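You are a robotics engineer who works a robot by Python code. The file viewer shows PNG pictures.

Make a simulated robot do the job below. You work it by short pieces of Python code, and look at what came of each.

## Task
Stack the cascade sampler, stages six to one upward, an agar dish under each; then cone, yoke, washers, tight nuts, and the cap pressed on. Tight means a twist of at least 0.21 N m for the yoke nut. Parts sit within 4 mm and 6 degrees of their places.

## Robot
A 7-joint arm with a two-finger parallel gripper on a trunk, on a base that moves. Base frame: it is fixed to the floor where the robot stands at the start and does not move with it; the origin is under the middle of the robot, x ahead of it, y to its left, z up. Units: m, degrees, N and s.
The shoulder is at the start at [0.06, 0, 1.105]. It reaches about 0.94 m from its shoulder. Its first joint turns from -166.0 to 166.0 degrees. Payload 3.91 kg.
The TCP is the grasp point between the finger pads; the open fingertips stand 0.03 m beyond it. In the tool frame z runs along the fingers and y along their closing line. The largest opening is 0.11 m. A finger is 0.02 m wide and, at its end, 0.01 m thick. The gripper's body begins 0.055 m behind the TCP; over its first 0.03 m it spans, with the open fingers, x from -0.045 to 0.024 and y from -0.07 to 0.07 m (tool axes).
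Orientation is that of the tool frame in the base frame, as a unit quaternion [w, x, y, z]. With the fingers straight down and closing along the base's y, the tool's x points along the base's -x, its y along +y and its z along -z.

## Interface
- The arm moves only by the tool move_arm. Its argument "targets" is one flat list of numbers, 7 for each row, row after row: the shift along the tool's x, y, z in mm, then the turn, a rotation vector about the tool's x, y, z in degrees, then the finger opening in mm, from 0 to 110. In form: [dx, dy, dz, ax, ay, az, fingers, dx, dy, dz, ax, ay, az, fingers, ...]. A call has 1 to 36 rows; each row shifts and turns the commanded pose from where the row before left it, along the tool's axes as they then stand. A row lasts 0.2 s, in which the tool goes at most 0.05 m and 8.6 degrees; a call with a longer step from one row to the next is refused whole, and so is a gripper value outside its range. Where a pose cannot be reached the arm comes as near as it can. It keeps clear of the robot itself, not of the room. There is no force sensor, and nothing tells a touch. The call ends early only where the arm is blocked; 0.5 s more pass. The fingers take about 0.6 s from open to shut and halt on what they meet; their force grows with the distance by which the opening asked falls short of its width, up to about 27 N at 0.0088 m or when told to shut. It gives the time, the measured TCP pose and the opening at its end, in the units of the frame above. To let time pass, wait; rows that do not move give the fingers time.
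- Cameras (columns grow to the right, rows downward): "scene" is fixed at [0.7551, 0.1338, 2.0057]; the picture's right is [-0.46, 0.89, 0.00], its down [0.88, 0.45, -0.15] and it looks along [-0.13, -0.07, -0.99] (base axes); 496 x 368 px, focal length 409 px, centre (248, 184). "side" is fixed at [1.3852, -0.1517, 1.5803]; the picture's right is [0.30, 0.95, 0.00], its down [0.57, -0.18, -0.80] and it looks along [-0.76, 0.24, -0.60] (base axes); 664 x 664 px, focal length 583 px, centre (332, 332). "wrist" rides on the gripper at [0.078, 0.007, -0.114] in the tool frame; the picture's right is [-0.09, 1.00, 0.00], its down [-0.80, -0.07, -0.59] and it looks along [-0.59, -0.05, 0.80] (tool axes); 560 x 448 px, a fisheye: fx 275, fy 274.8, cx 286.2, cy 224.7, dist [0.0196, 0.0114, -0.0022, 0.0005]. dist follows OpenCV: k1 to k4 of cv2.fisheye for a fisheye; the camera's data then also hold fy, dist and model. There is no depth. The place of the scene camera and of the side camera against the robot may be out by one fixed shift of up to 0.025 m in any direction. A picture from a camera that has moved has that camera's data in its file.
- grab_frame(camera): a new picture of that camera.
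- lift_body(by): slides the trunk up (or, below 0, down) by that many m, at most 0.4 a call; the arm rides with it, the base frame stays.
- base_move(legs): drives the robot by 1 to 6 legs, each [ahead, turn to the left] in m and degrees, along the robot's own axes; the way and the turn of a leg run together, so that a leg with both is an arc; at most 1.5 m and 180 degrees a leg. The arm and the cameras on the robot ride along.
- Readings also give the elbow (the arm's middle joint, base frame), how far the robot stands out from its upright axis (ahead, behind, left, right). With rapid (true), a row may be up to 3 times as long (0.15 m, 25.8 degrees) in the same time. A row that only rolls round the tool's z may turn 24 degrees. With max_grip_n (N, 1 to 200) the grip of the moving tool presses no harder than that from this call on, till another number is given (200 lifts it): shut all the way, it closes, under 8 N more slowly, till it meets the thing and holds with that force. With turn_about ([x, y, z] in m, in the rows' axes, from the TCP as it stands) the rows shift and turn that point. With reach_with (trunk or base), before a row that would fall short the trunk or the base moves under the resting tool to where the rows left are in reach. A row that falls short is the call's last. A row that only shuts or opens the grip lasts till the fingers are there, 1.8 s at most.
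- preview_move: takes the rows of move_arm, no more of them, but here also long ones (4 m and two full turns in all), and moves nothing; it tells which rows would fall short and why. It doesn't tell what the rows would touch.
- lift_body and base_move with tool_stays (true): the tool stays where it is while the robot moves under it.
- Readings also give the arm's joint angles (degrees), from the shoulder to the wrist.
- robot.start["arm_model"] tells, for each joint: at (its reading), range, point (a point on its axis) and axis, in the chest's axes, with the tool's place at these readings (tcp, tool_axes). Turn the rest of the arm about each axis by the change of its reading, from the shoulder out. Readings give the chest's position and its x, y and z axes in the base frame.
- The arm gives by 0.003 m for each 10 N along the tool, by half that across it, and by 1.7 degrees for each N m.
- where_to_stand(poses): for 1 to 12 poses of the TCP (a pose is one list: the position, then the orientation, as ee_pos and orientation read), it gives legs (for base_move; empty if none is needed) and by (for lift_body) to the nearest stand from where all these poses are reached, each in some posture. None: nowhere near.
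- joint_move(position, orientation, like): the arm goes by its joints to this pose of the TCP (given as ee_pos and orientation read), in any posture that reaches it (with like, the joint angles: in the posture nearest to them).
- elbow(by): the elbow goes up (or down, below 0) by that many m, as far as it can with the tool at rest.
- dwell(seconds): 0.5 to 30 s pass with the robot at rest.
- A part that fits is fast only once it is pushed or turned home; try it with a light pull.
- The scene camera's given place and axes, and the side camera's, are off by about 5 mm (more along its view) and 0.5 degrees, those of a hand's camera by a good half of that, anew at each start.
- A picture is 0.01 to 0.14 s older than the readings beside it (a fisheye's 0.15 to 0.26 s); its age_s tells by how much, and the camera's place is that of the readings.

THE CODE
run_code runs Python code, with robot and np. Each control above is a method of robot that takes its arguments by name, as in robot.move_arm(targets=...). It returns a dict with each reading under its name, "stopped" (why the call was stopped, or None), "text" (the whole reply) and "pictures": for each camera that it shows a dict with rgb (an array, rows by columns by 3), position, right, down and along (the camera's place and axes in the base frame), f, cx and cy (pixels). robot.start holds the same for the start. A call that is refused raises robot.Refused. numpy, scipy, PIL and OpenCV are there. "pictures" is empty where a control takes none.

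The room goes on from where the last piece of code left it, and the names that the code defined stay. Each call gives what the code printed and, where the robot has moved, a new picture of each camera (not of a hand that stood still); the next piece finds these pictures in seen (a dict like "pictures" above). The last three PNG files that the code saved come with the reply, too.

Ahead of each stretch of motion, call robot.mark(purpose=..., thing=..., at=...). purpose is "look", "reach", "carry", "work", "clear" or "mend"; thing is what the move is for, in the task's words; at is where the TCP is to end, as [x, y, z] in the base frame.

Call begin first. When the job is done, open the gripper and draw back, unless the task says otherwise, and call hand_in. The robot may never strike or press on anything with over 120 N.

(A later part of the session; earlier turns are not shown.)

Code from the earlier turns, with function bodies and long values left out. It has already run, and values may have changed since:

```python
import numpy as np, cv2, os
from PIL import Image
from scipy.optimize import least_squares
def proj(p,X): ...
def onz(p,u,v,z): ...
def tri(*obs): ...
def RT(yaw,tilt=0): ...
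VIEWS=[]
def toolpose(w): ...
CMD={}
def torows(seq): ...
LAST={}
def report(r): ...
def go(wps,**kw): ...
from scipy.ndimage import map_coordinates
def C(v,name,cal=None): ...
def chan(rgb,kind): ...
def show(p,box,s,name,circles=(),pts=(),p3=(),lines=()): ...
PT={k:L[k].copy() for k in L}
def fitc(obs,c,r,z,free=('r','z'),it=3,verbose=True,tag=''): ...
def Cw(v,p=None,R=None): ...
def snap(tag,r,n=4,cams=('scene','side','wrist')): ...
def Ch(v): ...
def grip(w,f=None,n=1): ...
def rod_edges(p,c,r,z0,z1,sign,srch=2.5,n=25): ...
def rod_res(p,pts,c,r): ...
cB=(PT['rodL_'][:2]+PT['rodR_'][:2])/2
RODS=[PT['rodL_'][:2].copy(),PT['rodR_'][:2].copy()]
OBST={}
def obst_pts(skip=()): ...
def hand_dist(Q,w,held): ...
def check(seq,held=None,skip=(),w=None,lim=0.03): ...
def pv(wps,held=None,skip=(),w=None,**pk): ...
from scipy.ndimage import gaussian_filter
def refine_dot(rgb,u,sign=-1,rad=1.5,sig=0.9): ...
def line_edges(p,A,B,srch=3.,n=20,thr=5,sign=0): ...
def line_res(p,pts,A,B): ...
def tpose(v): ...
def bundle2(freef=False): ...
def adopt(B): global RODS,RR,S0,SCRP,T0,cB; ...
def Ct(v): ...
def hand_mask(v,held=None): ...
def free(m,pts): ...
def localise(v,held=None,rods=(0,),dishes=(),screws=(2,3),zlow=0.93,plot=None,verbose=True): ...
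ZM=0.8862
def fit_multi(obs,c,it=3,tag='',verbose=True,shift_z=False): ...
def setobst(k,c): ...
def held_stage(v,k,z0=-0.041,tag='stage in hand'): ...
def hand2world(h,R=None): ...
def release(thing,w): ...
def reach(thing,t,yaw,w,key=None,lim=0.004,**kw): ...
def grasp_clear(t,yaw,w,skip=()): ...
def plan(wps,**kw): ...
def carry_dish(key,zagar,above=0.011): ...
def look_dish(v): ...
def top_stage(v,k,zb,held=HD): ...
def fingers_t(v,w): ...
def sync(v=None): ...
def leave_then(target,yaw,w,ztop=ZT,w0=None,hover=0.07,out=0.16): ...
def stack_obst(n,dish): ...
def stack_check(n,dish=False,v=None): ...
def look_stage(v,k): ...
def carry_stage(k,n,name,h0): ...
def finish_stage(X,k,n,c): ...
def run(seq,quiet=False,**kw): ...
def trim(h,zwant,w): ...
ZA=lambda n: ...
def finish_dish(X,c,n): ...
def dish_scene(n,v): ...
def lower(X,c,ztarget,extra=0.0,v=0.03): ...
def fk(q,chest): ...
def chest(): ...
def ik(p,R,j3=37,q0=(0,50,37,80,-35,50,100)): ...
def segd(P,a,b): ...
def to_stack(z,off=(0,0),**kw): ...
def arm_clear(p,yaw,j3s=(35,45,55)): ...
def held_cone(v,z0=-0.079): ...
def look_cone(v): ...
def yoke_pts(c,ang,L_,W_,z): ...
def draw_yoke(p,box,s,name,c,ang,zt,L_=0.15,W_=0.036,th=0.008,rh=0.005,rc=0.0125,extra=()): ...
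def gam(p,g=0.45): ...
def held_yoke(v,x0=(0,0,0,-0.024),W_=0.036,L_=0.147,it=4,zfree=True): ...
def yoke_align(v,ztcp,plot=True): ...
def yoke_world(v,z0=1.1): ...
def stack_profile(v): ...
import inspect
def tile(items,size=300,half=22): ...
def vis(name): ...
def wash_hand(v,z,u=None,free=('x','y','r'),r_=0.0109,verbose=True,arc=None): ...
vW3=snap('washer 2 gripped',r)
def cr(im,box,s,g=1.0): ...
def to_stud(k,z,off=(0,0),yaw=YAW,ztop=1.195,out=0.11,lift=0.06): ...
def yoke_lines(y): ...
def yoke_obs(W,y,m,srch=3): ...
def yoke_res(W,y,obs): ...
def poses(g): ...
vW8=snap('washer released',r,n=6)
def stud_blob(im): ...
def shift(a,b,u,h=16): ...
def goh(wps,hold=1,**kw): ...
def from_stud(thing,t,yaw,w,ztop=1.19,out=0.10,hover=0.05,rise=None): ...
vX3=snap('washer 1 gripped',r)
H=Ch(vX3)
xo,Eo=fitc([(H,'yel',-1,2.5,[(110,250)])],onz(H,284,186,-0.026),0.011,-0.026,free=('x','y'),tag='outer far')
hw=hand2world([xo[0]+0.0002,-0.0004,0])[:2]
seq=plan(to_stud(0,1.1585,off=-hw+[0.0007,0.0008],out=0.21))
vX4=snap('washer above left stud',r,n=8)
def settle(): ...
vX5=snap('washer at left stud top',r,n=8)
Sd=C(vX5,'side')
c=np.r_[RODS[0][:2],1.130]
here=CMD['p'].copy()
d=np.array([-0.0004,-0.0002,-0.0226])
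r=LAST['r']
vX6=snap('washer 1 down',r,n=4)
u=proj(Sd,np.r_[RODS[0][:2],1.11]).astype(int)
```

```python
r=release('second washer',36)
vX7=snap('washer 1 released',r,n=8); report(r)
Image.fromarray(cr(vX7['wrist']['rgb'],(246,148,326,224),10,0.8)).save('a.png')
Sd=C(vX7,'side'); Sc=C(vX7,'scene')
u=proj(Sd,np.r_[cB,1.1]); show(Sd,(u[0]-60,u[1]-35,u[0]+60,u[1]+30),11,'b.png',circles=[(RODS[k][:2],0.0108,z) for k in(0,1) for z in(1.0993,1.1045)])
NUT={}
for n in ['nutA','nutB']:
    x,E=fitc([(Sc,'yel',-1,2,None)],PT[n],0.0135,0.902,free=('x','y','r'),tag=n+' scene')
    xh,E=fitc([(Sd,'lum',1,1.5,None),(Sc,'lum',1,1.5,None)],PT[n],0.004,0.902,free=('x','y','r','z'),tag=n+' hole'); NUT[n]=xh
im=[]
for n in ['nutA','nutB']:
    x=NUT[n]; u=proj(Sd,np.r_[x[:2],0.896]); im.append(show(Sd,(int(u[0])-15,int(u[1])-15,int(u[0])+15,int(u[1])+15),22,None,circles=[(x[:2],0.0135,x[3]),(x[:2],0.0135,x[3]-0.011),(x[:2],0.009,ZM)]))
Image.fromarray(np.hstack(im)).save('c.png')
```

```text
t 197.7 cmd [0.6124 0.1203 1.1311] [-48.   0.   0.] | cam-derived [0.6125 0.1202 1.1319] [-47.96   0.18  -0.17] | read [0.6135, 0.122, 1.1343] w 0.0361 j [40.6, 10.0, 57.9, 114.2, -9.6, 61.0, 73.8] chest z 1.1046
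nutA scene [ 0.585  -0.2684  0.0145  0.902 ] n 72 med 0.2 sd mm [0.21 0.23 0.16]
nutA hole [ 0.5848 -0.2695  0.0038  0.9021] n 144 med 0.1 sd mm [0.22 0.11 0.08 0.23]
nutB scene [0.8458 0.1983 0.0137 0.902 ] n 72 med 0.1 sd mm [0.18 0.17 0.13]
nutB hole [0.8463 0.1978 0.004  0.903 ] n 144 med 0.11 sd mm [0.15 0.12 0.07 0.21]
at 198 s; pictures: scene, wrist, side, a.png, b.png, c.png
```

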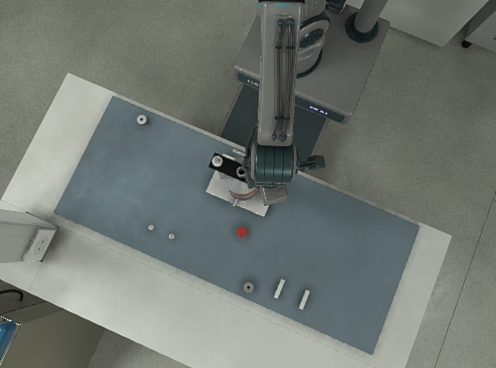

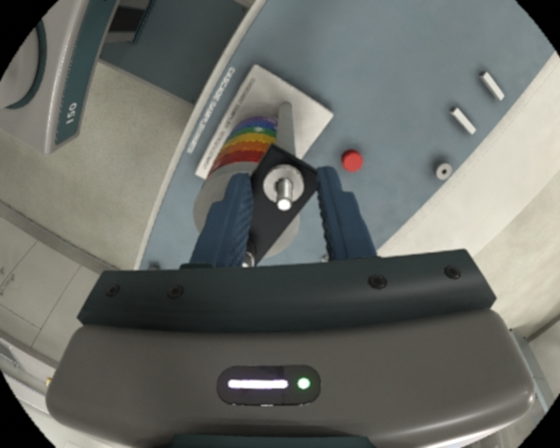

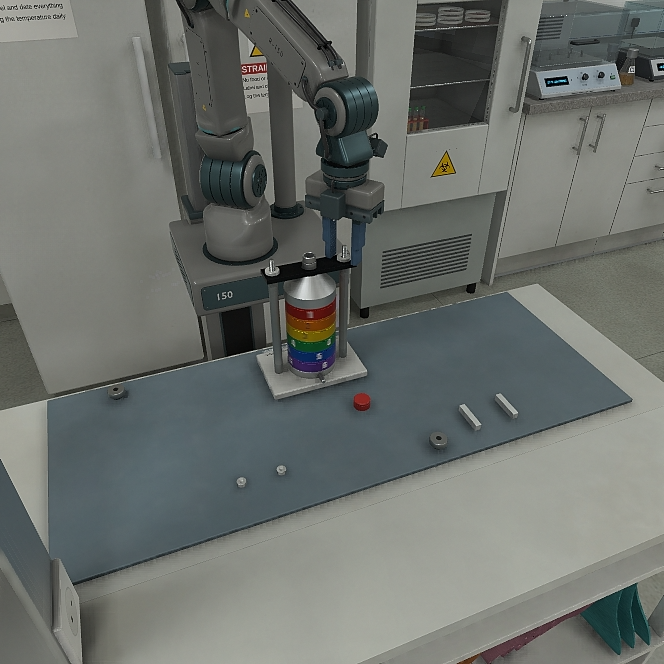

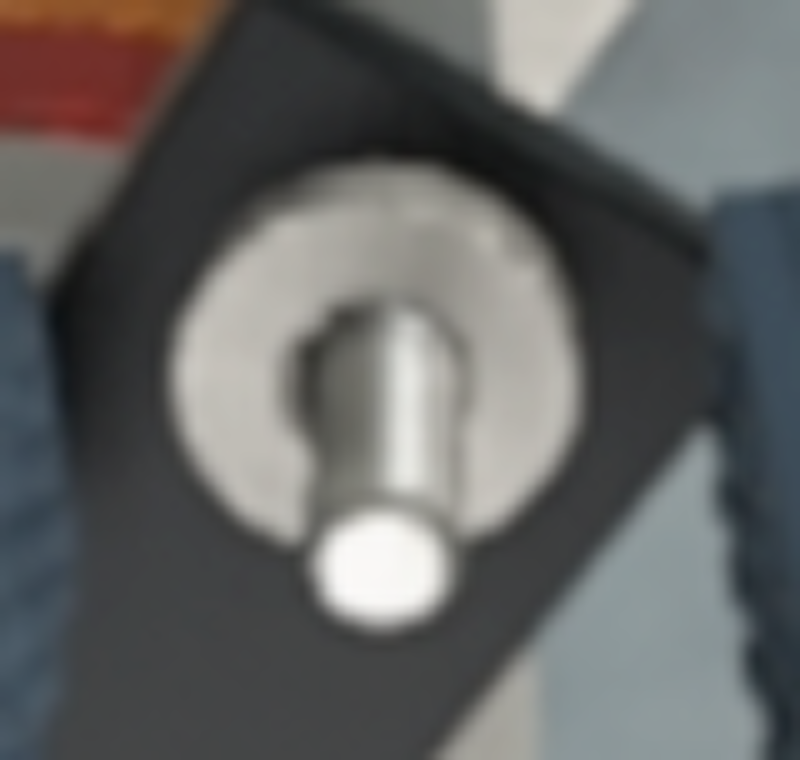

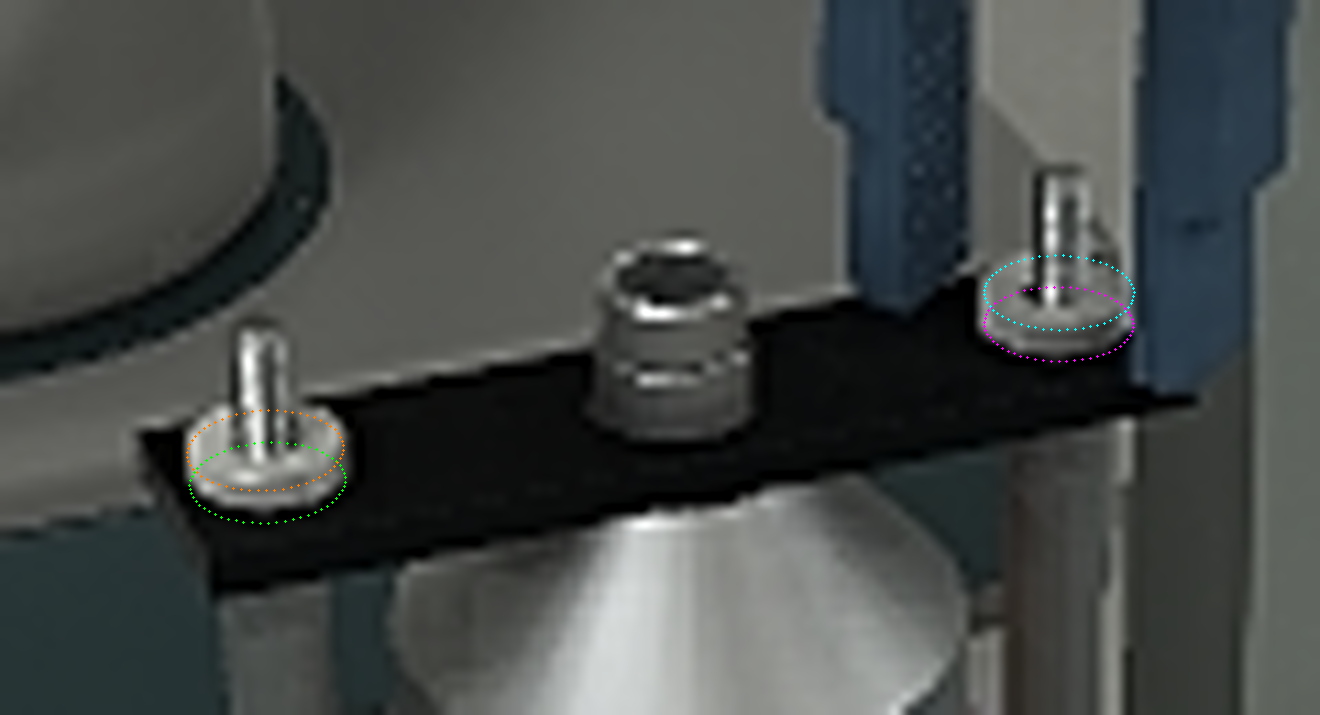

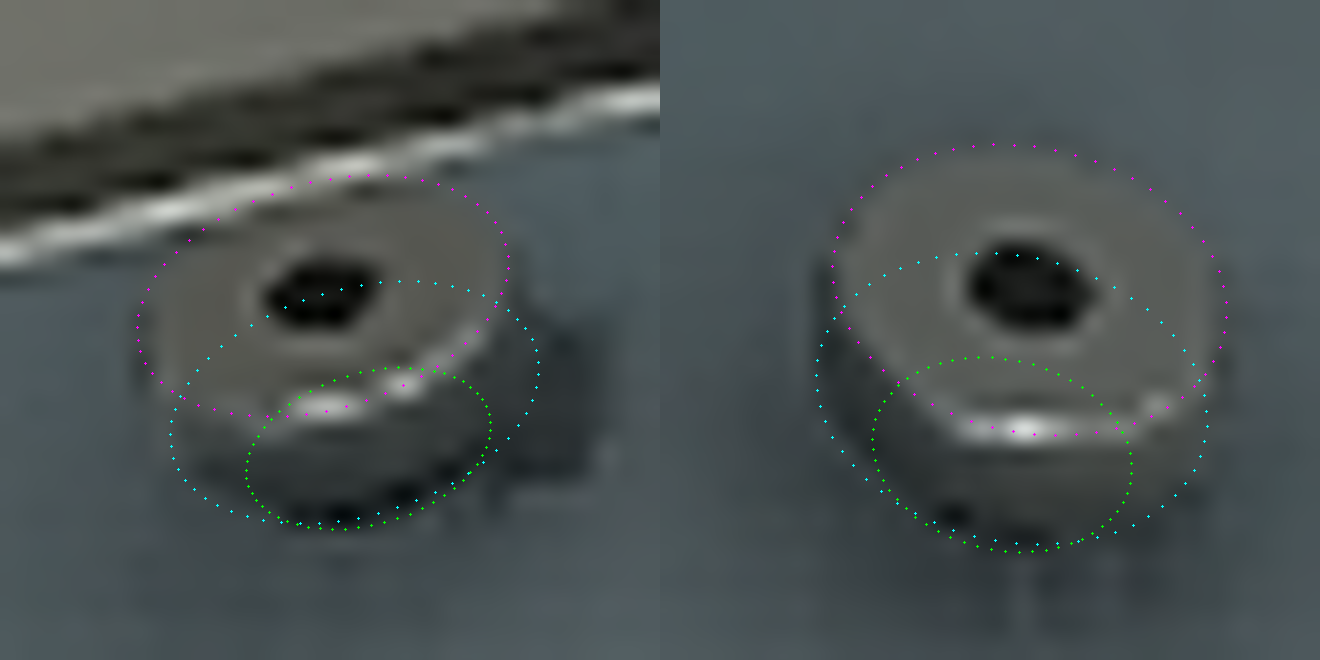

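```python
for n in ['k1','k2']: print(n,vis(n))
a=tile([(Cw(VIEWS[i]),PT[n]) for n,i in [('k1',vis('k1')[0][1]),('k1',vis('k1')[2][1]),('k2',vis('k2')[0][1]),('k2',vis('k2')[2][1])]],size=350,half=30)
b=tile([(Cw(vW3),PT['nutA']),(Cw(vX3),PT['nutA']),(Cw(vW3),PT['k1']),(Sd,PT['k1'])],size=350,half=34)
Image.fromarray(np.vstack([a,b])).save('a.png')
print(robot.start['arm_model'])
for nm,p_ in [('L',np.r_[RODS[0][:2],1.15]),('R',np.r_[RODS[1][:2],1.15]),('nutB',np.r_[NUT['nutB'][:2],0.92]),('nutA',np.r_[NUT['nutA'][:2],0.92])]:
    print(nm,[np.round(ik(p_,RT(-48),j3)[0],0).tolist() for j3 in (35,55)])
```

```text
k1 [(np.float64(0.138), 47, [260.0, 125.0], 73), (np.float64(0.138), 48, [260.0, 125.0], 73), (np.float64(0.206), 56, [381.0, 178.0], 57), (np.float64(0.207), 55, [383.0, 178.0], 57), (np.float64(0.214), 66, [538.0, 169.0], 36), (np.float64(0.214), 67, [538.0, 169.0], 36), (np.float64(0.218), 65, [534.0, 167.0], 37), (np.float64(0.453), 71, [347.0, 239.0], 49)]
k2 [(np.float64(0.137), 47, [343.0, 33.0], 79), (np.float64(0.137), 48, [343.0, 33.0], 79), (np.float64(0.197), 27, [227.0, 262.0], 44), (np.float64(0.197), 28, [223.0, 261.0], 44), (np.float64(0.206), 56, [433.0, 115.0], 58), (np.float64(0.207), 55, [435.0, 115.0], 58), (np.float64(0.407), 50, [354.0, 266.0], 43), (np.float64(0.408), 54, [355.0, 267.0], 43)]
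{'at': [31.09, -3.5, 8.75, 114.36, 0.52, 68.98, -22.42], 'range': [[-164.0, 164.0], [-84.0, 118.0], [-147.0, 147.0], [2.0, 147.0], [-164.0, 164.0], [-115.0, 115.0], [-172.0, 172.0]], 'point': [[0.06, 0.0, -0.1599], [0.06, 0.0, 0.0001], [0.054, 0.0035, 0.1139], [0.075, -0.0024, 0.3816], [0.1842, -0.0474, 0.377], [0.3896, -0.1326, 0.2921], [0.3897, -0.1327, 0.2221]], 'axis': [[0.0, 0.0, -1.0], [0.5164, 0.8564, 0.0], [-0.0523, 0.0315, 0.9981], [0.3802, 0.9248, -0.0092], [0.8628, -0.3583, -0.3567], [0.3833, 0.9236, -0.0007], [0.0016, -0.0015, -1.0]], 'slides': [False, False, False, False, False, False, False], 'tcp': [0.3899, -0.1329, 0.0871], 'tool_axes': [[-1.0, 0.002, -0.0016], [0.002, 1.0, -0.0015], [0.0016, -0.0015, -1.0]]}
L [[21.0, 6.0, 35.0, 112.0, -4.0, 63.0, 68.0], [39.0, 8.0, 55.0, 112.0, -7.0, 63.0, 71.0]]
R [[39.0, 5.0, 35.0, 113.0, -3.0, 63.0, 50.0], [57.0, 6.0, 55.0, 113.0, -6.0, 63.0, 52.0]]
nutB [[6.0, 60.0, 35.0, 69.0, -35.0, 61.0, 84.0], [14.0, 67.0, 55.0, 69.0, -54.0, 69.0, 93.0]]
nutA [[71.0, 38.0, 35.0, 116.0, -36.0, 37.0, 40.0], [85.0, 48.0, 55.0, 116.0, -55.0, 48.0, 55.0]]
at 198 s; pictures: a.png
```

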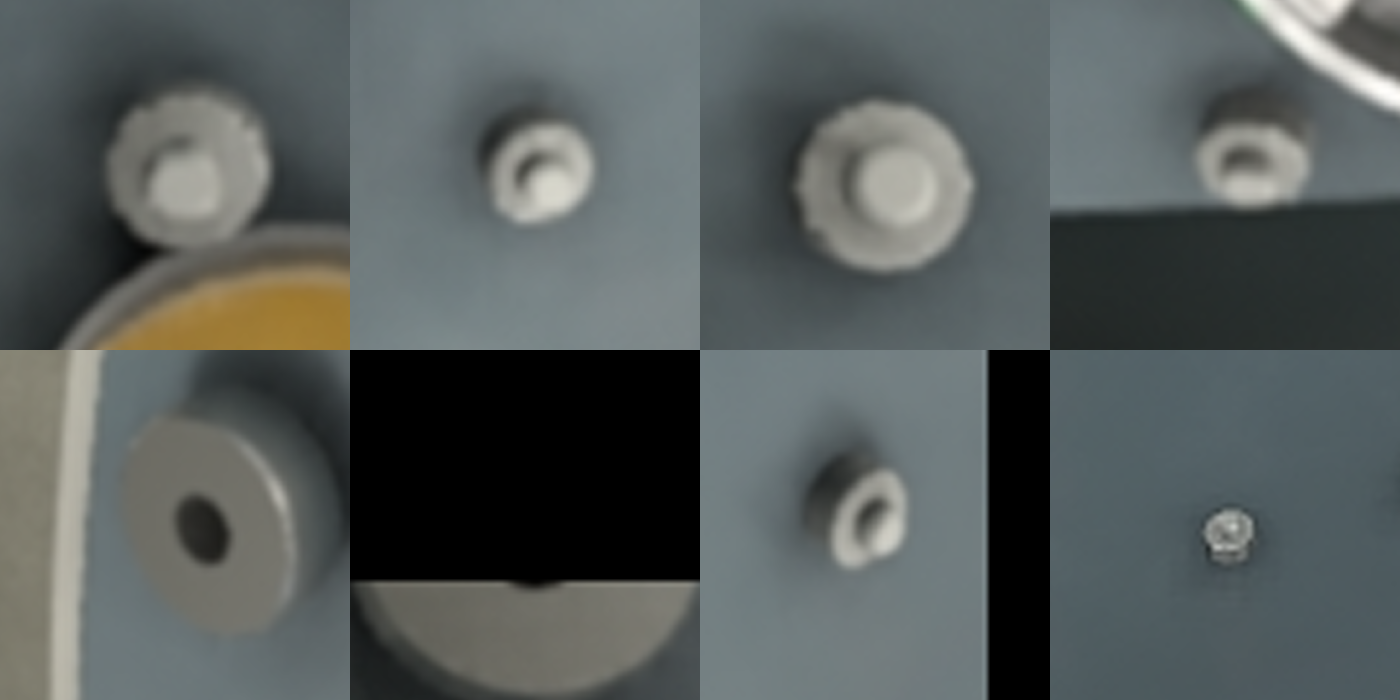

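```python
print(OBST.keys())
OBST['sup']=[(*(np.array(c_)+np.array([np.cos(np.radians(4.4)),np.sin(np.radians(4.4))])*s),0.006,0.8865,0.899) for c_ in [(0.811,0.272),(0.806,0.340)] for s in np.linspace(-0.025,0.025,8)]
here=CMD['p'].copy(); t=np.array([0.8461+0.0015,0.198+0.0003,0.9205]); u=(t-here)[:2]; u/=np.linalg.norm(u)
wp=[([*here[:2],1.18],-37,None),([*(here[:2]+u*0.09),1.18],-15,44),(t+[0,0,0.05],58,44),(t,60,44)]
seq=plan(wp); check(seq); print(grasp_clear(t,60,44,skip=('nutB',)),arm_clear(t,60,(40,50,60)))
pr=robot.preview_move(targets=torows(seq[:36]))['text']; print(len(seq),pr); assert 'every row' in pr
robot.mark(purpose='reach',thing='nut',at=list(map(float,t)))
run(seq,quiet=True); r=settle()
vN=snap('at nut B',r); H=Ch(vN)
Image.fromarray(cr(vN['wrist']['rgb'],(220,140,360,240),9,0.9)).save('a.png')
Sd=C(vN,'side'); u=proj(Sd,t-[0,0,0.02]); show(Sd,(u[0]-35,u[1]-30,u[0]+35,u[1]+25),14,'b.png')
```

```text
dict_keys(['rods', 'nutA', 'nutB', 'cap', 'k1', 'k2', 'stack', 'yoke'])
clearances mm: [(('yoke', 'fing'), np.float64(5.2), [0.612, 0.12, 1.135]), (('nutB', 'fing'), np.float64(7.1), [0.848, 0.198, 0.92]), (('rods', 'fing'), np.float64(11.6), [0.618, 0.122, 1.161]), (('stack', 'fing'), np.float64(23.2), [0.612, 0.12, 1.135])]
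[] [[0.115, 0.12], [0.115, 0.101], [0.116, 0.079]]
17 every row is in reach
t 202.0 cmd [0.8476 0.1983 0.9205] [60.  0.  0.] | cam-derived [0.8477 0.1989 0.9189] [59.97  0.1   0.34] | read [0.848, 0.1985, 0.9198] w 0.0439 j [14.0, 68.6, 56.4, 68.6, -55.4, 69.9, -14.1] chest z 1.1064
at 202 s; pictures: scene, wrist, side, a.png, b.png
```

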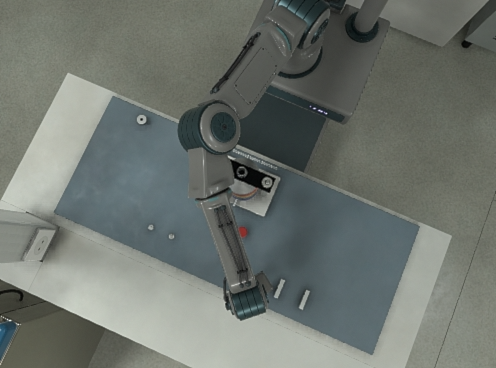

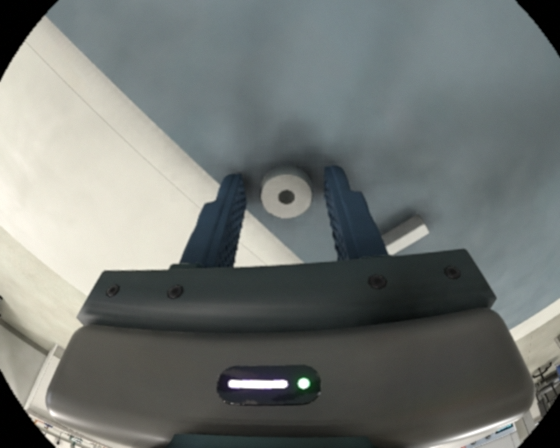

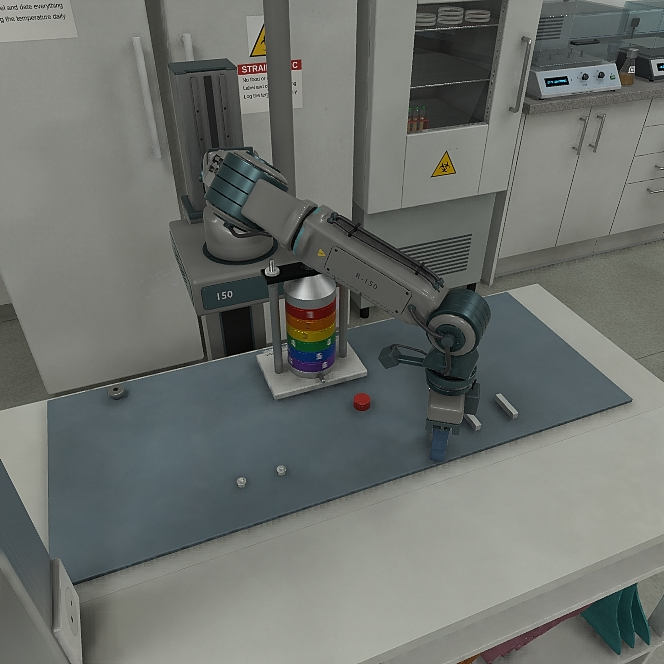

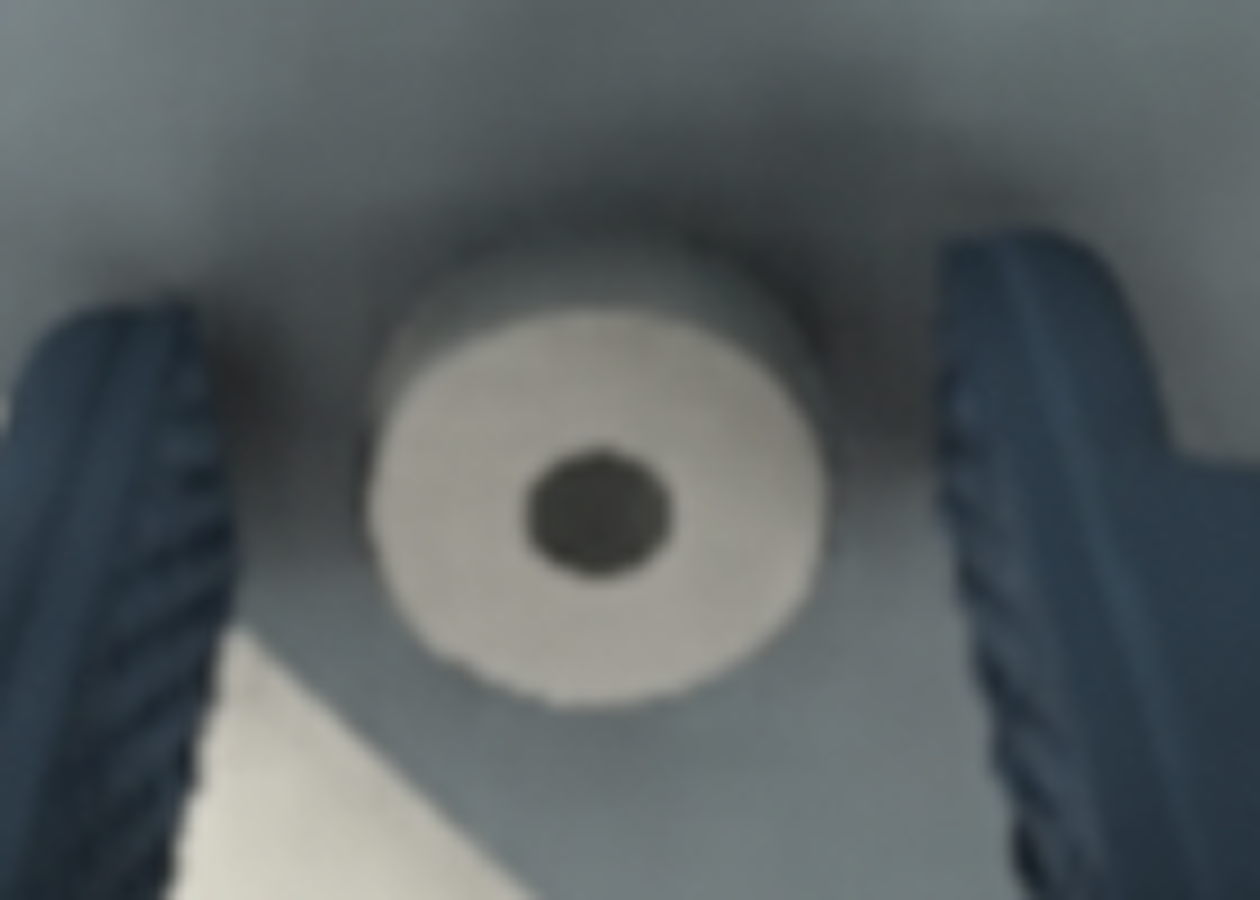

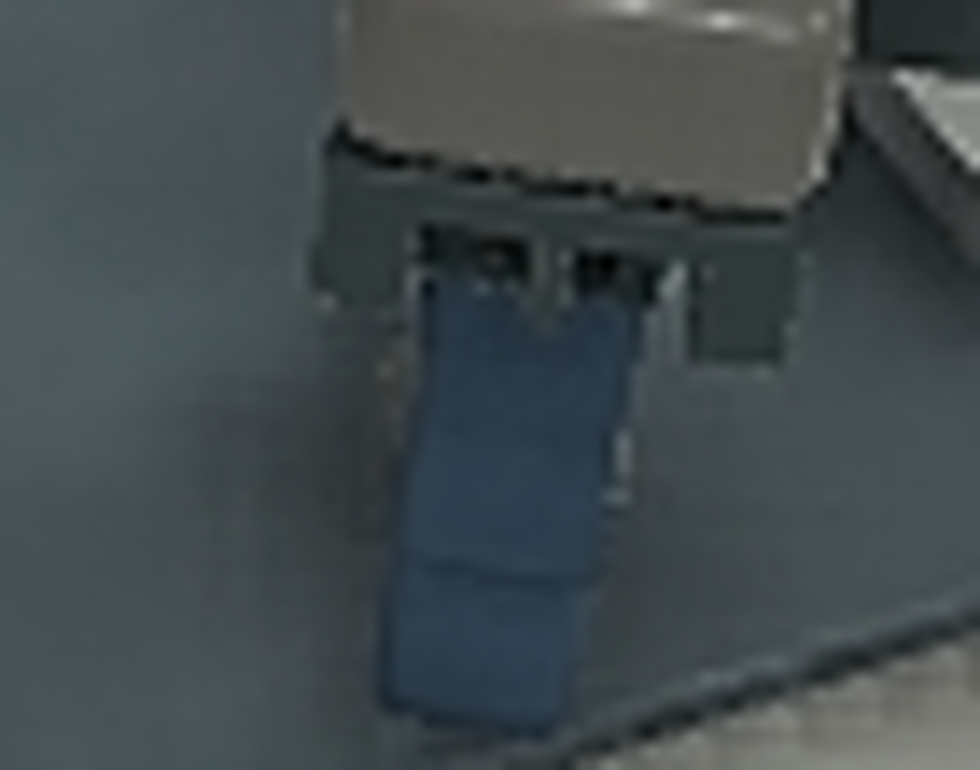

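```python
def nut_hand(v,z,u=(286.5,197),arc=None):
    H=Ch(v); c0=onz(H,*u,z)
    xh,E=fitc([(H,'lum',1,3,None)],c0,0.004,z,free=('x','y','r'),tag='nut hole')
    xo,E=fitc([(H,'lum',-1,3,arc)],xh[:2],0.013,z,free=('x','y','r'),tag='   nut top')
    return xh,xo
for z in (-0.0155,-0.017,-0.0185): xh,xo=nut_hand(vN,z)
xh,xo=nut_hand(vN,-0.017)
xb,E=fitc([(H,'lum',-1,3,(-40,40))],xo[:2],xo[2],-0.027,free=('z',),tag='bottom of knob')
show(H,(246,150,330,230),13,'a.png',circles=[(xh[:2],xh[2],xh[3]),(xo[:2],xo[2],xo[3]),(xo[:2],xo[2],xb[3]),(xo[:2],xo[2],-0.033)])
```

```text
nut hole [-0.0009  0.0012  0.0041 -0.0155] n 72 med 0.1 sd mm [0.03 0.03 0.02]
   nut top [-0.0009  0.0011  0.0129 -0.0155] n 72 med 0.11 sd mm [0.04 0.04 0.03]
nut hole [ 0.      0.0011  0.0042 -0.017 ] n 72 med 0.1 sd mm [0.03 0.03 0.02]
   nut top [-0.      0.001   0.0131 -0.017 ] n 72 med 0.11 sd mm [0.04 0.04 0.03]
nut hole [ 0.0009  0.001   0.0042 -0.0185] n 72 med 0.1 sd mm [0.03 0.03 0.02]
   nut top [ 0.0009  0.0009  0.0132 -0.0185] n 72 med 0.1 sd mm [0.04 0.04 0.03]
nut hole [ 0.      0.0011  0.0042 -0.017 ] n 72 med 0.1 sd mm [0.03 0.03 0.02]
   nut top [-0.      0.001   0.0131 -0.017 ] n 72 med 0.11 sd mm [0.04 0.04 0.03]
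bottom of knob [-0.      0.001   0.0131 -0.0229] n 7 med 0.69 sd mm [0.45]
at 202 s; pictures: a.png
```

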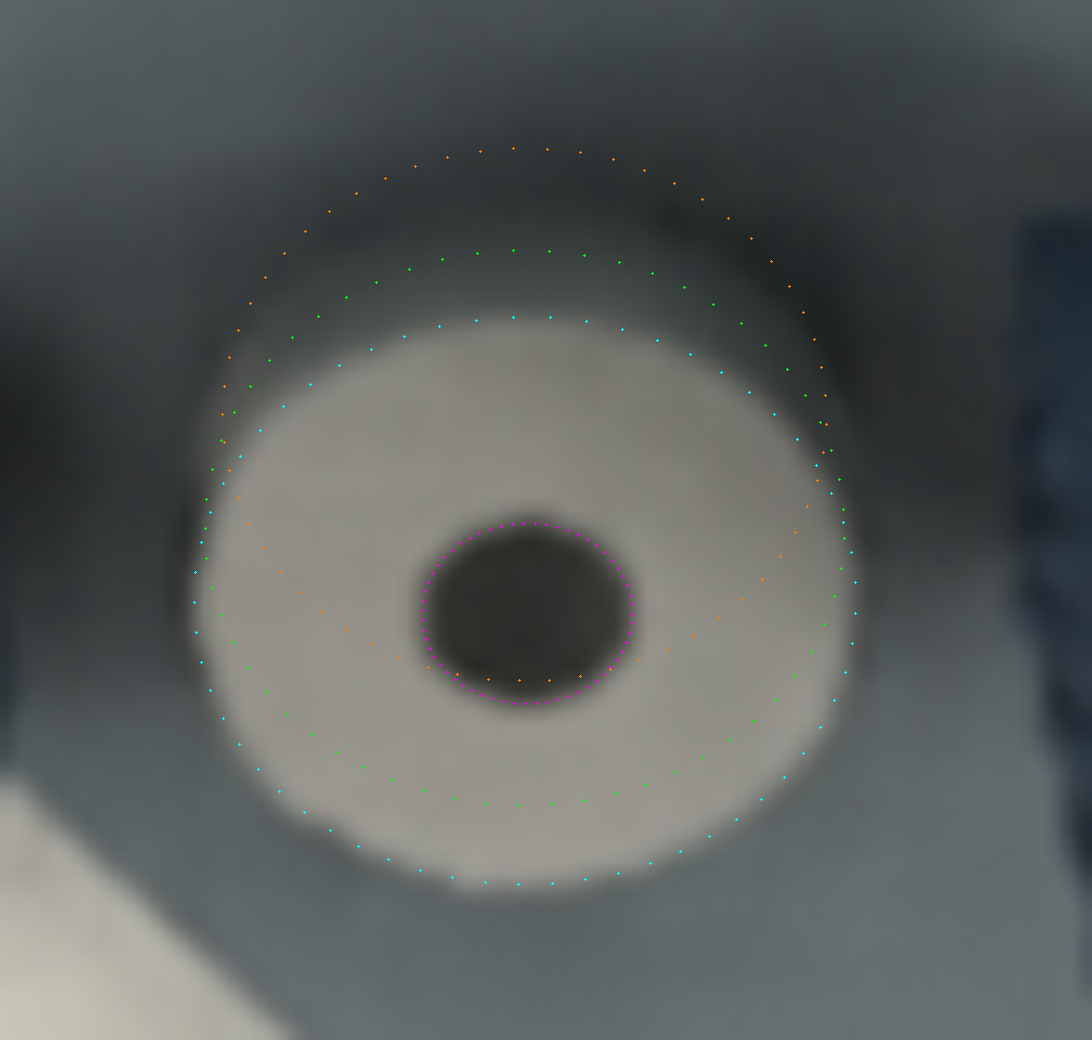

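```python
r=grip(0,25)
vN2=snap('nut B gripped',r); assert 0.022<r['width']<0.029
xh,xo=nut_hand(vN2,-0.0168,u=(284,197),arc=[(-60,60),(120,240)]); assert np.abs(xh[:2]).max()<0.002
show(Ch(vN2),(246,150,330,230),9,'c.png',circles=[(xh[:2],xh[2],xh[3]),(xo[:2],xo[2],xo[3])])
OBST.pop('nutB',None)
here=CMD['p'].copy(); c=np.array(RODS[0][:2])+[0.0005,0.0]; u=here[:2]-c; u/=np.linalg.norm(u)
wp=[(here+[0,0,0.06],70,None),([*(c+u*0.1),1.195],135,None),([*c,1.195],170,None),([*c,1.163],178,None)]
seq=plan(wp); check(seq,held=(0.0135,0.016,0.034),w=27)
pr=robot.preview_move(targets=torows(seq[:36]))['text']; print(len(seq),pr); assert 'every row' in pr
robot.mark(purpose='carry',thing='nut',at=[*map(float,RODS[0][:2]),1.14])
run(seq,quiet=True); r=settle()
vN3=snap('nut B above left stud',r,n=8)
Image.fromarray(cr(vN3['wrist']['rgb'],(230,110,340,230),9,0.8)).save('a.png')
Sd=C(vN3,'side'); u=proj(Sd,np.r_[RODS[0][:2],1.128]); c=np.r_[RODS[0][:2],1.146]
show(Sd,(u[0]-22,u[1]-22,u[0]+22,u[1]+24),22,'b.png',circles=[(c[:2],0.0132,c[2]),(c[:2],0.004,c[2]),(c[:2],0.004,1.1238)])
```

```text
t 202.8 cmd [0.8476 0.1983 0.9205] [60.  0.  0.] | cam-derived [0.8476 0.199  0.9215] [59.98 -0.08  0.37] | read [0.8482, 0.2009, 0.9194] w 0.027 j [14.0, 68.5, 56.4, 68.5, -55.3, 70.0, -14.1] chest z 1.1064
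nut hole [-0.0005 -0.0002  0.0041 -0.0168] n 72 med 0.1 sd mm [0.03 0.03 0.02]
   nut top [-0.0005 -0.0003  0.013  -0.0168] n 60 med 0.11 sd mm [0.04 0.07 0.04]
clearances mm: [(('rods', 'held'), np.float64(5.0), [0.613, 0.121, 1.163]), (('rods', 'fing'), np.float64(13.2), [0.613, 0.121, 1.163]), (('stack', 'fing'), np.float64(28.5), [0.613, 0.121, 1.163]), (('yoke', 'held'), np.float64(29.5), [0.613, 0.121, 1.163])]
18 every row is in reach
t 207.3 cmd [0.6127 0.121  1.163 ] [178.   0.   0.] | cam-derived [0.6122 0.1196 1.163 ] [177.93  -0.13   0.15] | read [0.6122, 0.1218, 1.1634] w 0.027 j [53.1, 53.7, 107.5, 110.9, -50.2, 91.0, -109.7] chest z 1.1047
at 207 s; pictures: scene, wrist, side, c.png, a.png, b.png
```

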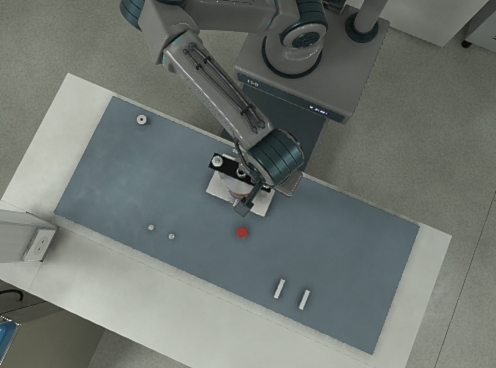

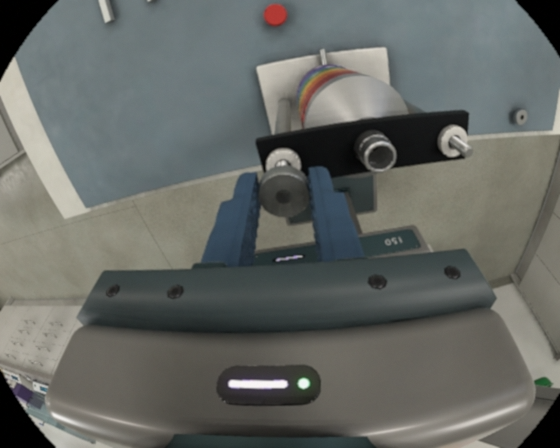

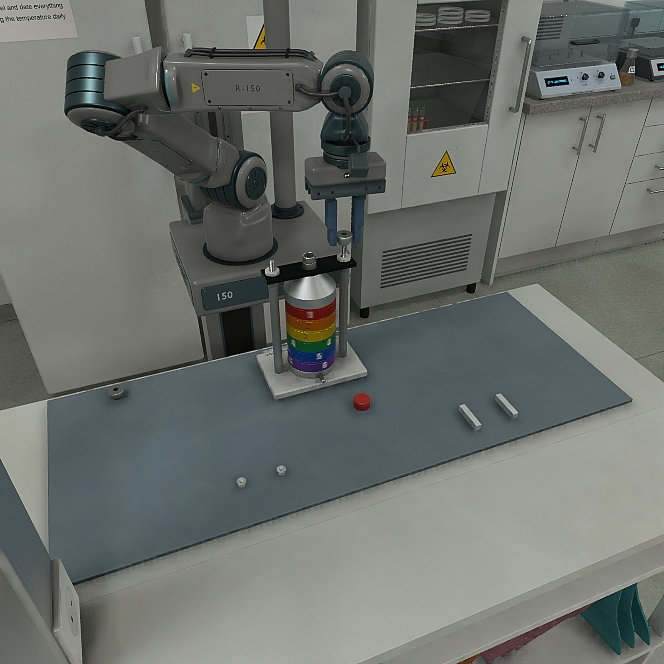

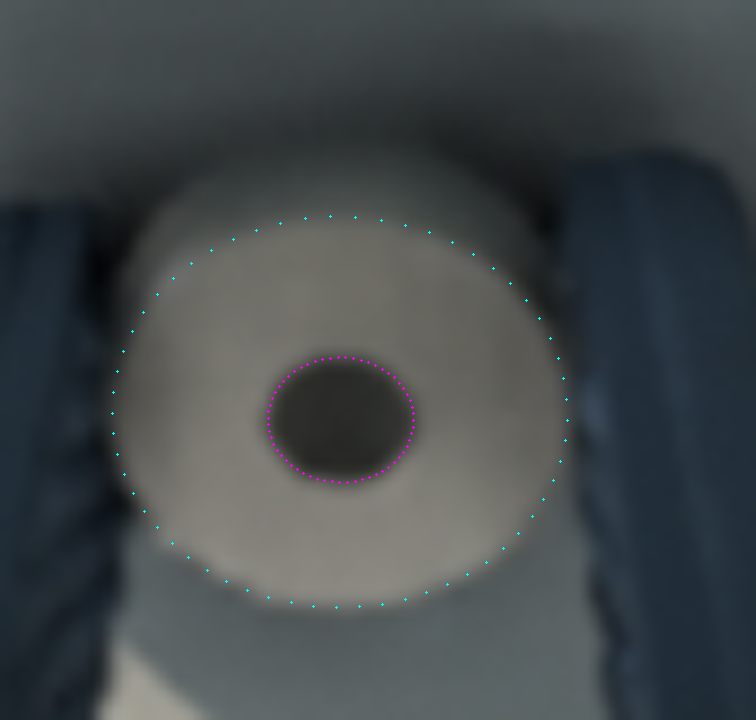

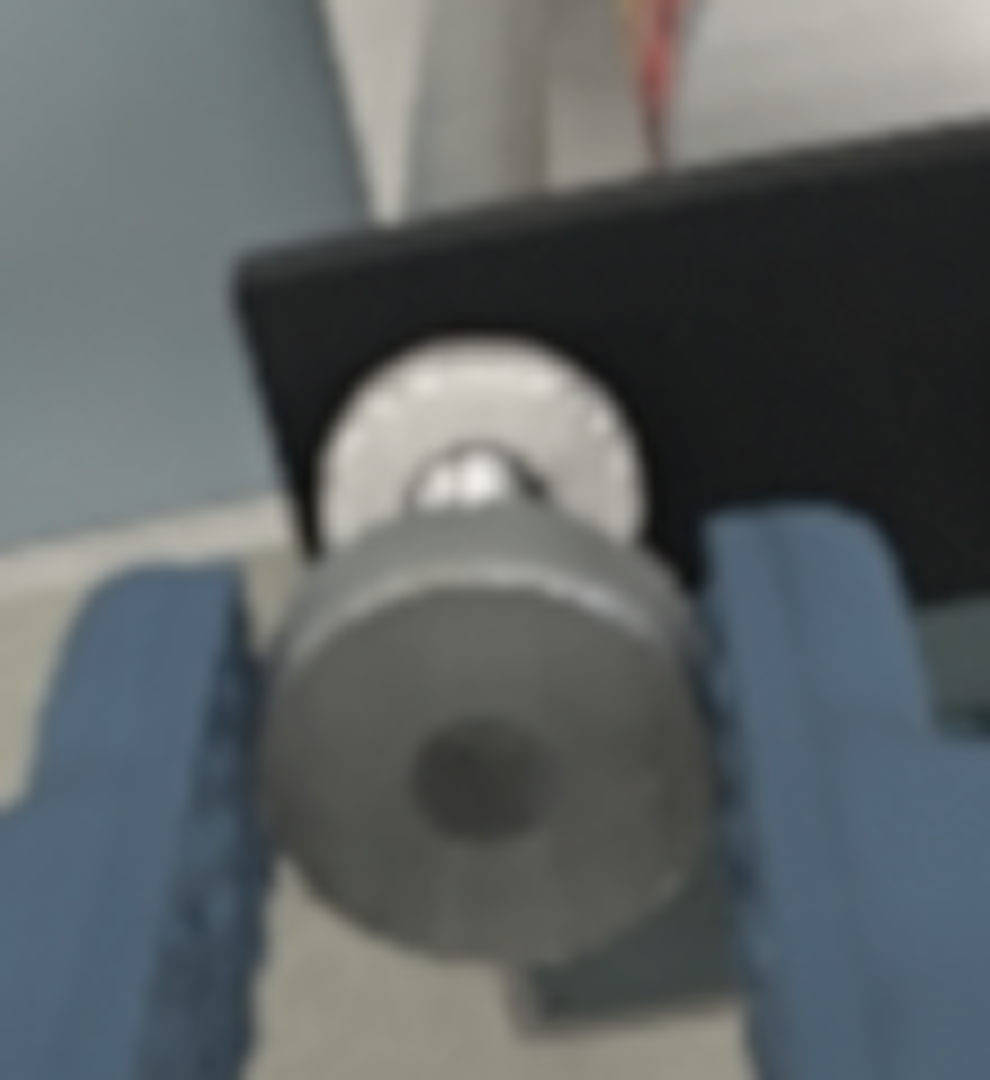

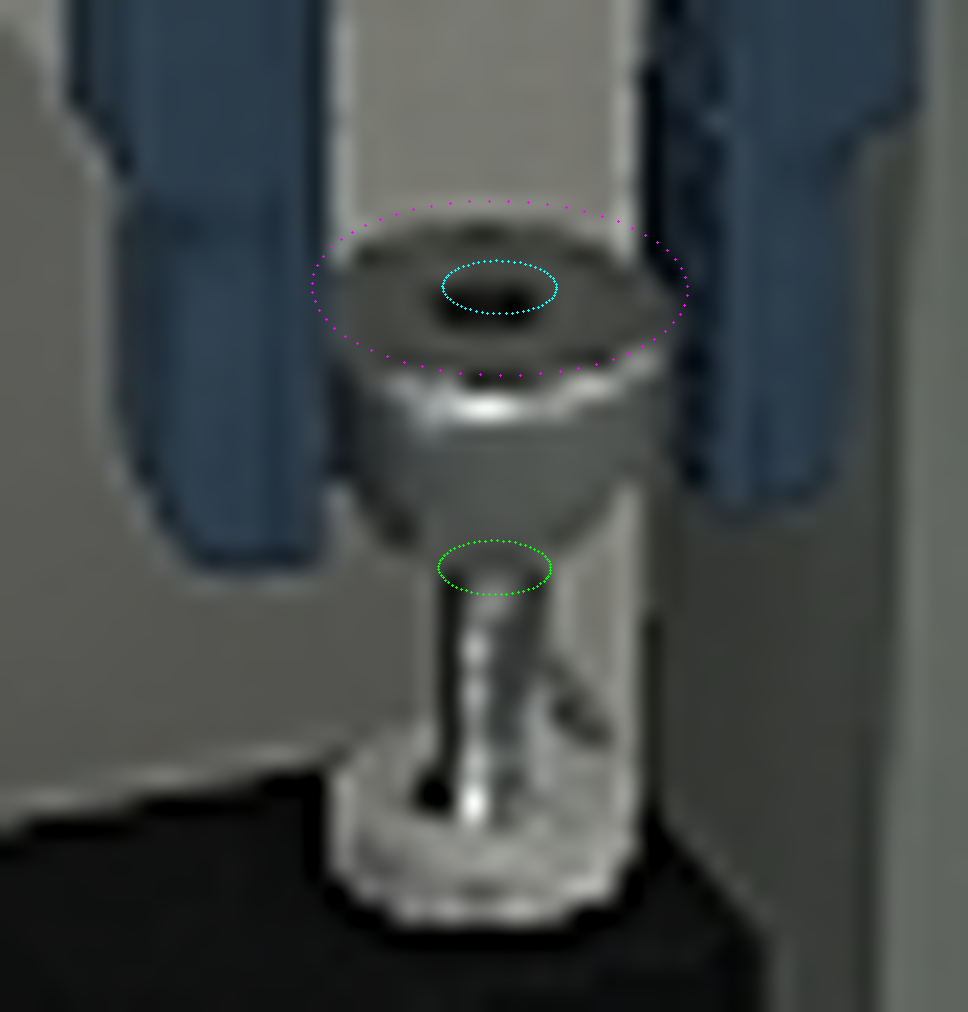

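```python
# left washer against its stud, from the picture at its release
H=Ch(vX7); zs=1.1238-1.1322; zw=1.1050-1.1322
xs,_=fitc([(H,'lum',-1,2.5,None)],onz(H,284,204.5,zs),0.0031,zs,free=('x','y','r'),tag='stud top')
xw,_=fitc([(H,'lum',-1,2.5,[(-120,-50),(50,120),(125,150),(210,235)])],onz(H,283.5,185.5,zw),0.0108,zw,free=('x','y','r'),tag='washer')
dL=hand2world(np.r_[xw[:2]-xs[:2],0],vX7['cR'])[:2]; print('left washer - stud',dL*1000)
H=Ch(vW8); zs=1.1238-1.1324
xs,_=fitc([(H,'lum',-1,2.5,None)],onz(H,281.5,206.5,zs),0.0031,zs,free=('x','y','r'),tag='stud top')
xw,_=fitc([(H,'lum',-1,2.5,[(-120,-50),(50,120),(125,150),(210,235)])],onz(H,283,185.5,zw),0.0108,zw,free=('x','y','r'),tag='washer')
dR=hand2world(np.r_[xw[:2]-xs[:2],0],vW8['cR'])[:2]; print('right washer - stud',dR*1000)
v=vN3; p,R=toolpose(v['wrist']); W=Cw(v,p,R); Sd=C(v,'side')
xh,xo=nut_hand(v,-0.0168,u=(283.5,196),arc=[(120,240)])
a,_=fitc([(W,'lum',-1,3,[(-85,85)])],RODS[0][:2]+dL,0.0108,1.1005,free=('x','y'),tag='left washer bottom'); print('  off',(a[:2]-RODS[0][:2]-dL)*1000)
b,_=fitc([(W,'lum',-1,3,[(-85,85)])],RODS[1][:2]+dR,0.0108,1.1005,free=('x','y'),tag='right washer bottom'); print('  off',(b[:2]-RODS[1][:2]-dR)*1000)
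e=rod_edges(W,RODS[0][:2],0.007,0.98,1.055,1,srch=3,n=20)
s_=least_squares(lambda y:rod_res(W,e,RODS[0][:2]+np.array([0,y[0]]),0.007),[0.0],loss='cauchy',f_scale=.3,x_scale=1e-3); print('rod y off',s_.x*1000)
xn,_=fitc([(Sd,'lum',1,1.5,None)],RODS[0][:2],0.004,1.1445,free=('y','z'),tag='nut hole, side')
un=proj(Sd,np.r_[xn[:2],xn[3]]); uw=proj(Ch(v),np.r_[xh[:2],xh[3]])
X=tri([(Sd,un),(W,uw)]) if False else None
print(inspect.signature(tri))
def tri2(c1,u1,c2,u2):
    s=least_squares(lambda X:np.r_[proj(c1,X)-u1,(proj(c2,X)-u2)/3],np.r_[RODS[0][:2],1.14],x_scale=1e-3); return s.x,s.fun
W2=Cw(v,p-np.r_[a[:2]-RODS[0][:2]-dL,0],R)
X,res=tri2(Sd,un,W2,uw); print('nut top',X,(X[:2]-RODS[0][:2])*1000,res)
show(W,(240,90,490,230),5.5,'a.png',circles=[(RODS[0][:2]+dL,0.0108,1.105),(RODS[0][:2]+dL,0.0108,1.1),(RODS[1][:2]+dR,0.0108,1.105),(RODS[1][:2],0.0031,1.1238),(RODS[0][:2],0.004,1.105),(cB+[0.002,0],0.0077,1.1203)],pts=[e])
```

```text
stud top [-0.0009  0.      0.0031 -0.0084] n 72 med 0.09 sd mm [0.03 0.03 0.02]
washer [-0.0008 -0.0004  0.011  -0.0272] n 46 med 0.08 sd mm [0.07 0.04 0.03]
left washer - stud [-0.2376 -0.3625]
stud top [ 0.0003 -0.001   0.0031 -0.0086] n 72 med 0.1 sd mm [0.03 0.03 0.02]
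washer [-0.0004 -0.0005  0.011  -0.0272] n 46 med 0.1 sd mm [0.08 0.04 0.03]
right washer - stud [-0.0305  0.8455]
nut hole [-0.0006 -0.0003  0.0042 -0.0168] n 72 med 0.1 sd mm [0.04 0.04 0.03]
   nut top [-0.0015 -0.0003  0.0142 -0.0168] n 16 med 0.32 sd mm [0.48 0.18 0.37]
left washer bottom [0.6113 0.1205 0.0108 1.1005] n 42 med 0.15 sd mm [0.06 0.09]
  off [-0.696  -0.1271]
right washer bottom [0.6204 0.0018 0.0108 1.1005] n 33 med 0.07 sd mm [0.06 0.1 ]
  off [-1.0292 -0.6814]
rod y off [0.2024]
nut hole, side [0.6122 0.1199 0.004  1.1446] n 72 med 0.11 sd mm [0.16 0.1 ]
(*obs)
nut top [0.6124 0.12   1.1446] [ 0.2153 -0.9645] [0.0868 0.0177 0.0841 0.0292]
at 207 s; pictures: a.png
```

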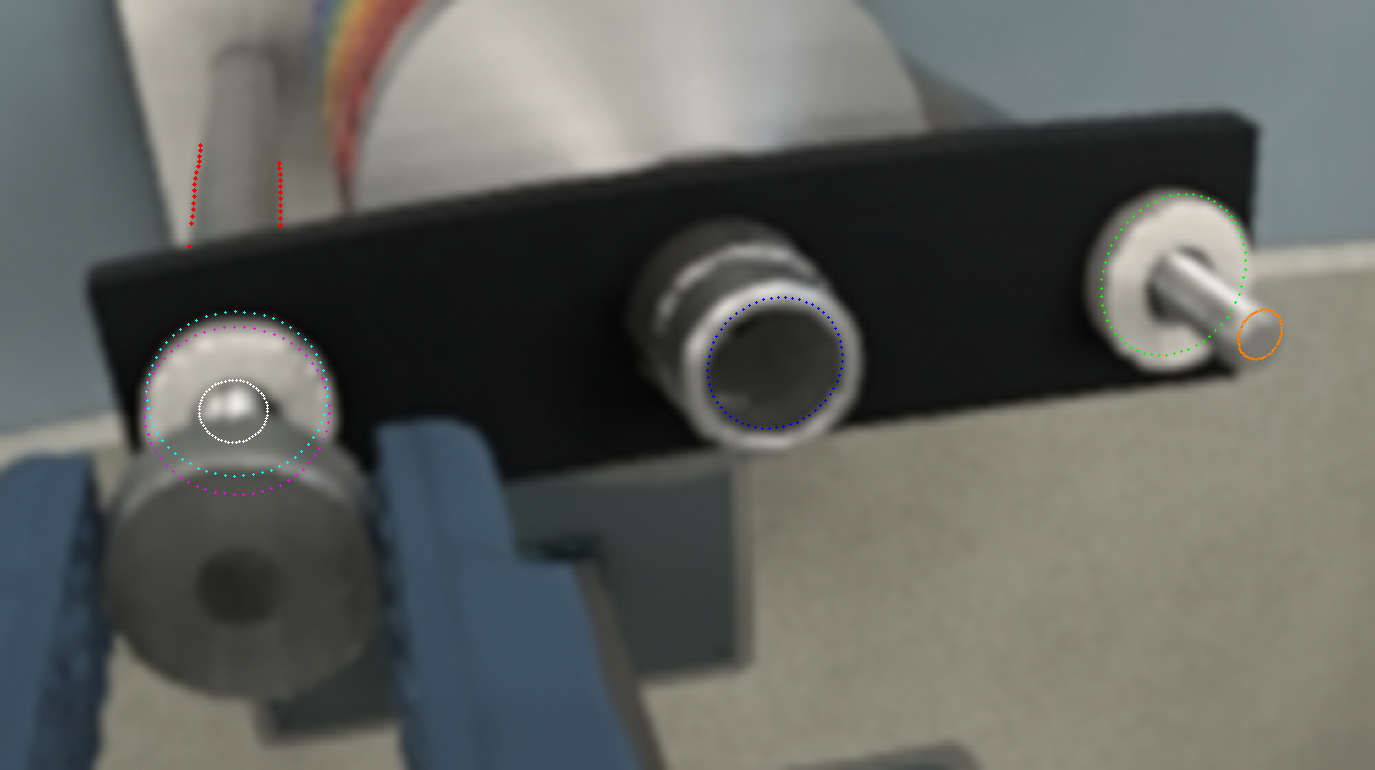

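```python
def nut_side(v,k,z0,plot=None,verbose=True):
    Sd=C(v,'side'); best=None
    for z in np.arange(z0-0.004,z0+0.0041,0.002):
        try: xn,E=fitc([(Sd,'lum',1,1.5,None)],RODS[k][:2],0.004,z,free=('y','z'),verbose=False)
        except Exception: continue
        u=proj(Sd,np.r_[xn[:2],xn[3]]); val=map_coordinates(gaussian_filter(chan(Sd['rgb'],'lum'),0.8),[[u[1]],[u[0]]],order=1)[0]
        if best is None or val<best[0]: best=(val,xn)
    xn=best[1]
    if verbose: print('nut hole in side view: dy %.1f mm, top z %.4f, dark %.0f'%((xn[1]-RODS[k][1])*1000,xn[3],best[0]))
    if plot:
        u=proj(Sd,np.r_[RODS[k][:2],1.122]); show(Sd,(u[0]-22,u[1]-22,u[0]+22,u[1]+20),20,plot,circles=[(xn[:2],0.0132,xn[3]),(xn[:2],0.004,xn[3])])
    return xn
here=CMD['p'].copy(); d=np.array([-0.0001,0.0008,-0.0085])
go([(here+d*[1,1,0.35],None,None),(here+d,None,None)],v=0.025,acc=0.3,quiet=True); r=settle()
vN4=snap('nut B on stud tip',r,n=8)
nut_side(vN4,0,1.137,'b.png')
Image.fromarray(cr(vN4['wrist']['rgb'],(230,110,340,230),8,0.8)).save('a.png')
xh,xo=nut_hand(vN4,-0.0168,u=(283.5,196),arc=[(120,240)])
```

```text
t 208.9 cmd [0.6126 0.1218 1.1545] [178.   0.   0.] | cam-derived [0.6129 0.1213 1.1542] [177.82  -0.09   0.15] | read [0.6121, 0.1231, 1.1538] w 0.027 j [52.8, 54.1, 106.6, 111.8, -50.8, 90.0, -109.2] chest z 1.1047
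nut hole in side view: dy 0.4 mm, top z 1.1358, dark 35
nut hole [-0.0006 -0.0001  0.0041 -0.0168] n 72 med 0.2 sd mm [0.04 0.05 0.03]
   nut top [-0.0014 -0.0003  0.0141 -0.0168] n 14 med 0.17 sd mm [0.45 0.2  0.38]
at 209 s; pictures: scene, wrist, side, b.png, a.png
```

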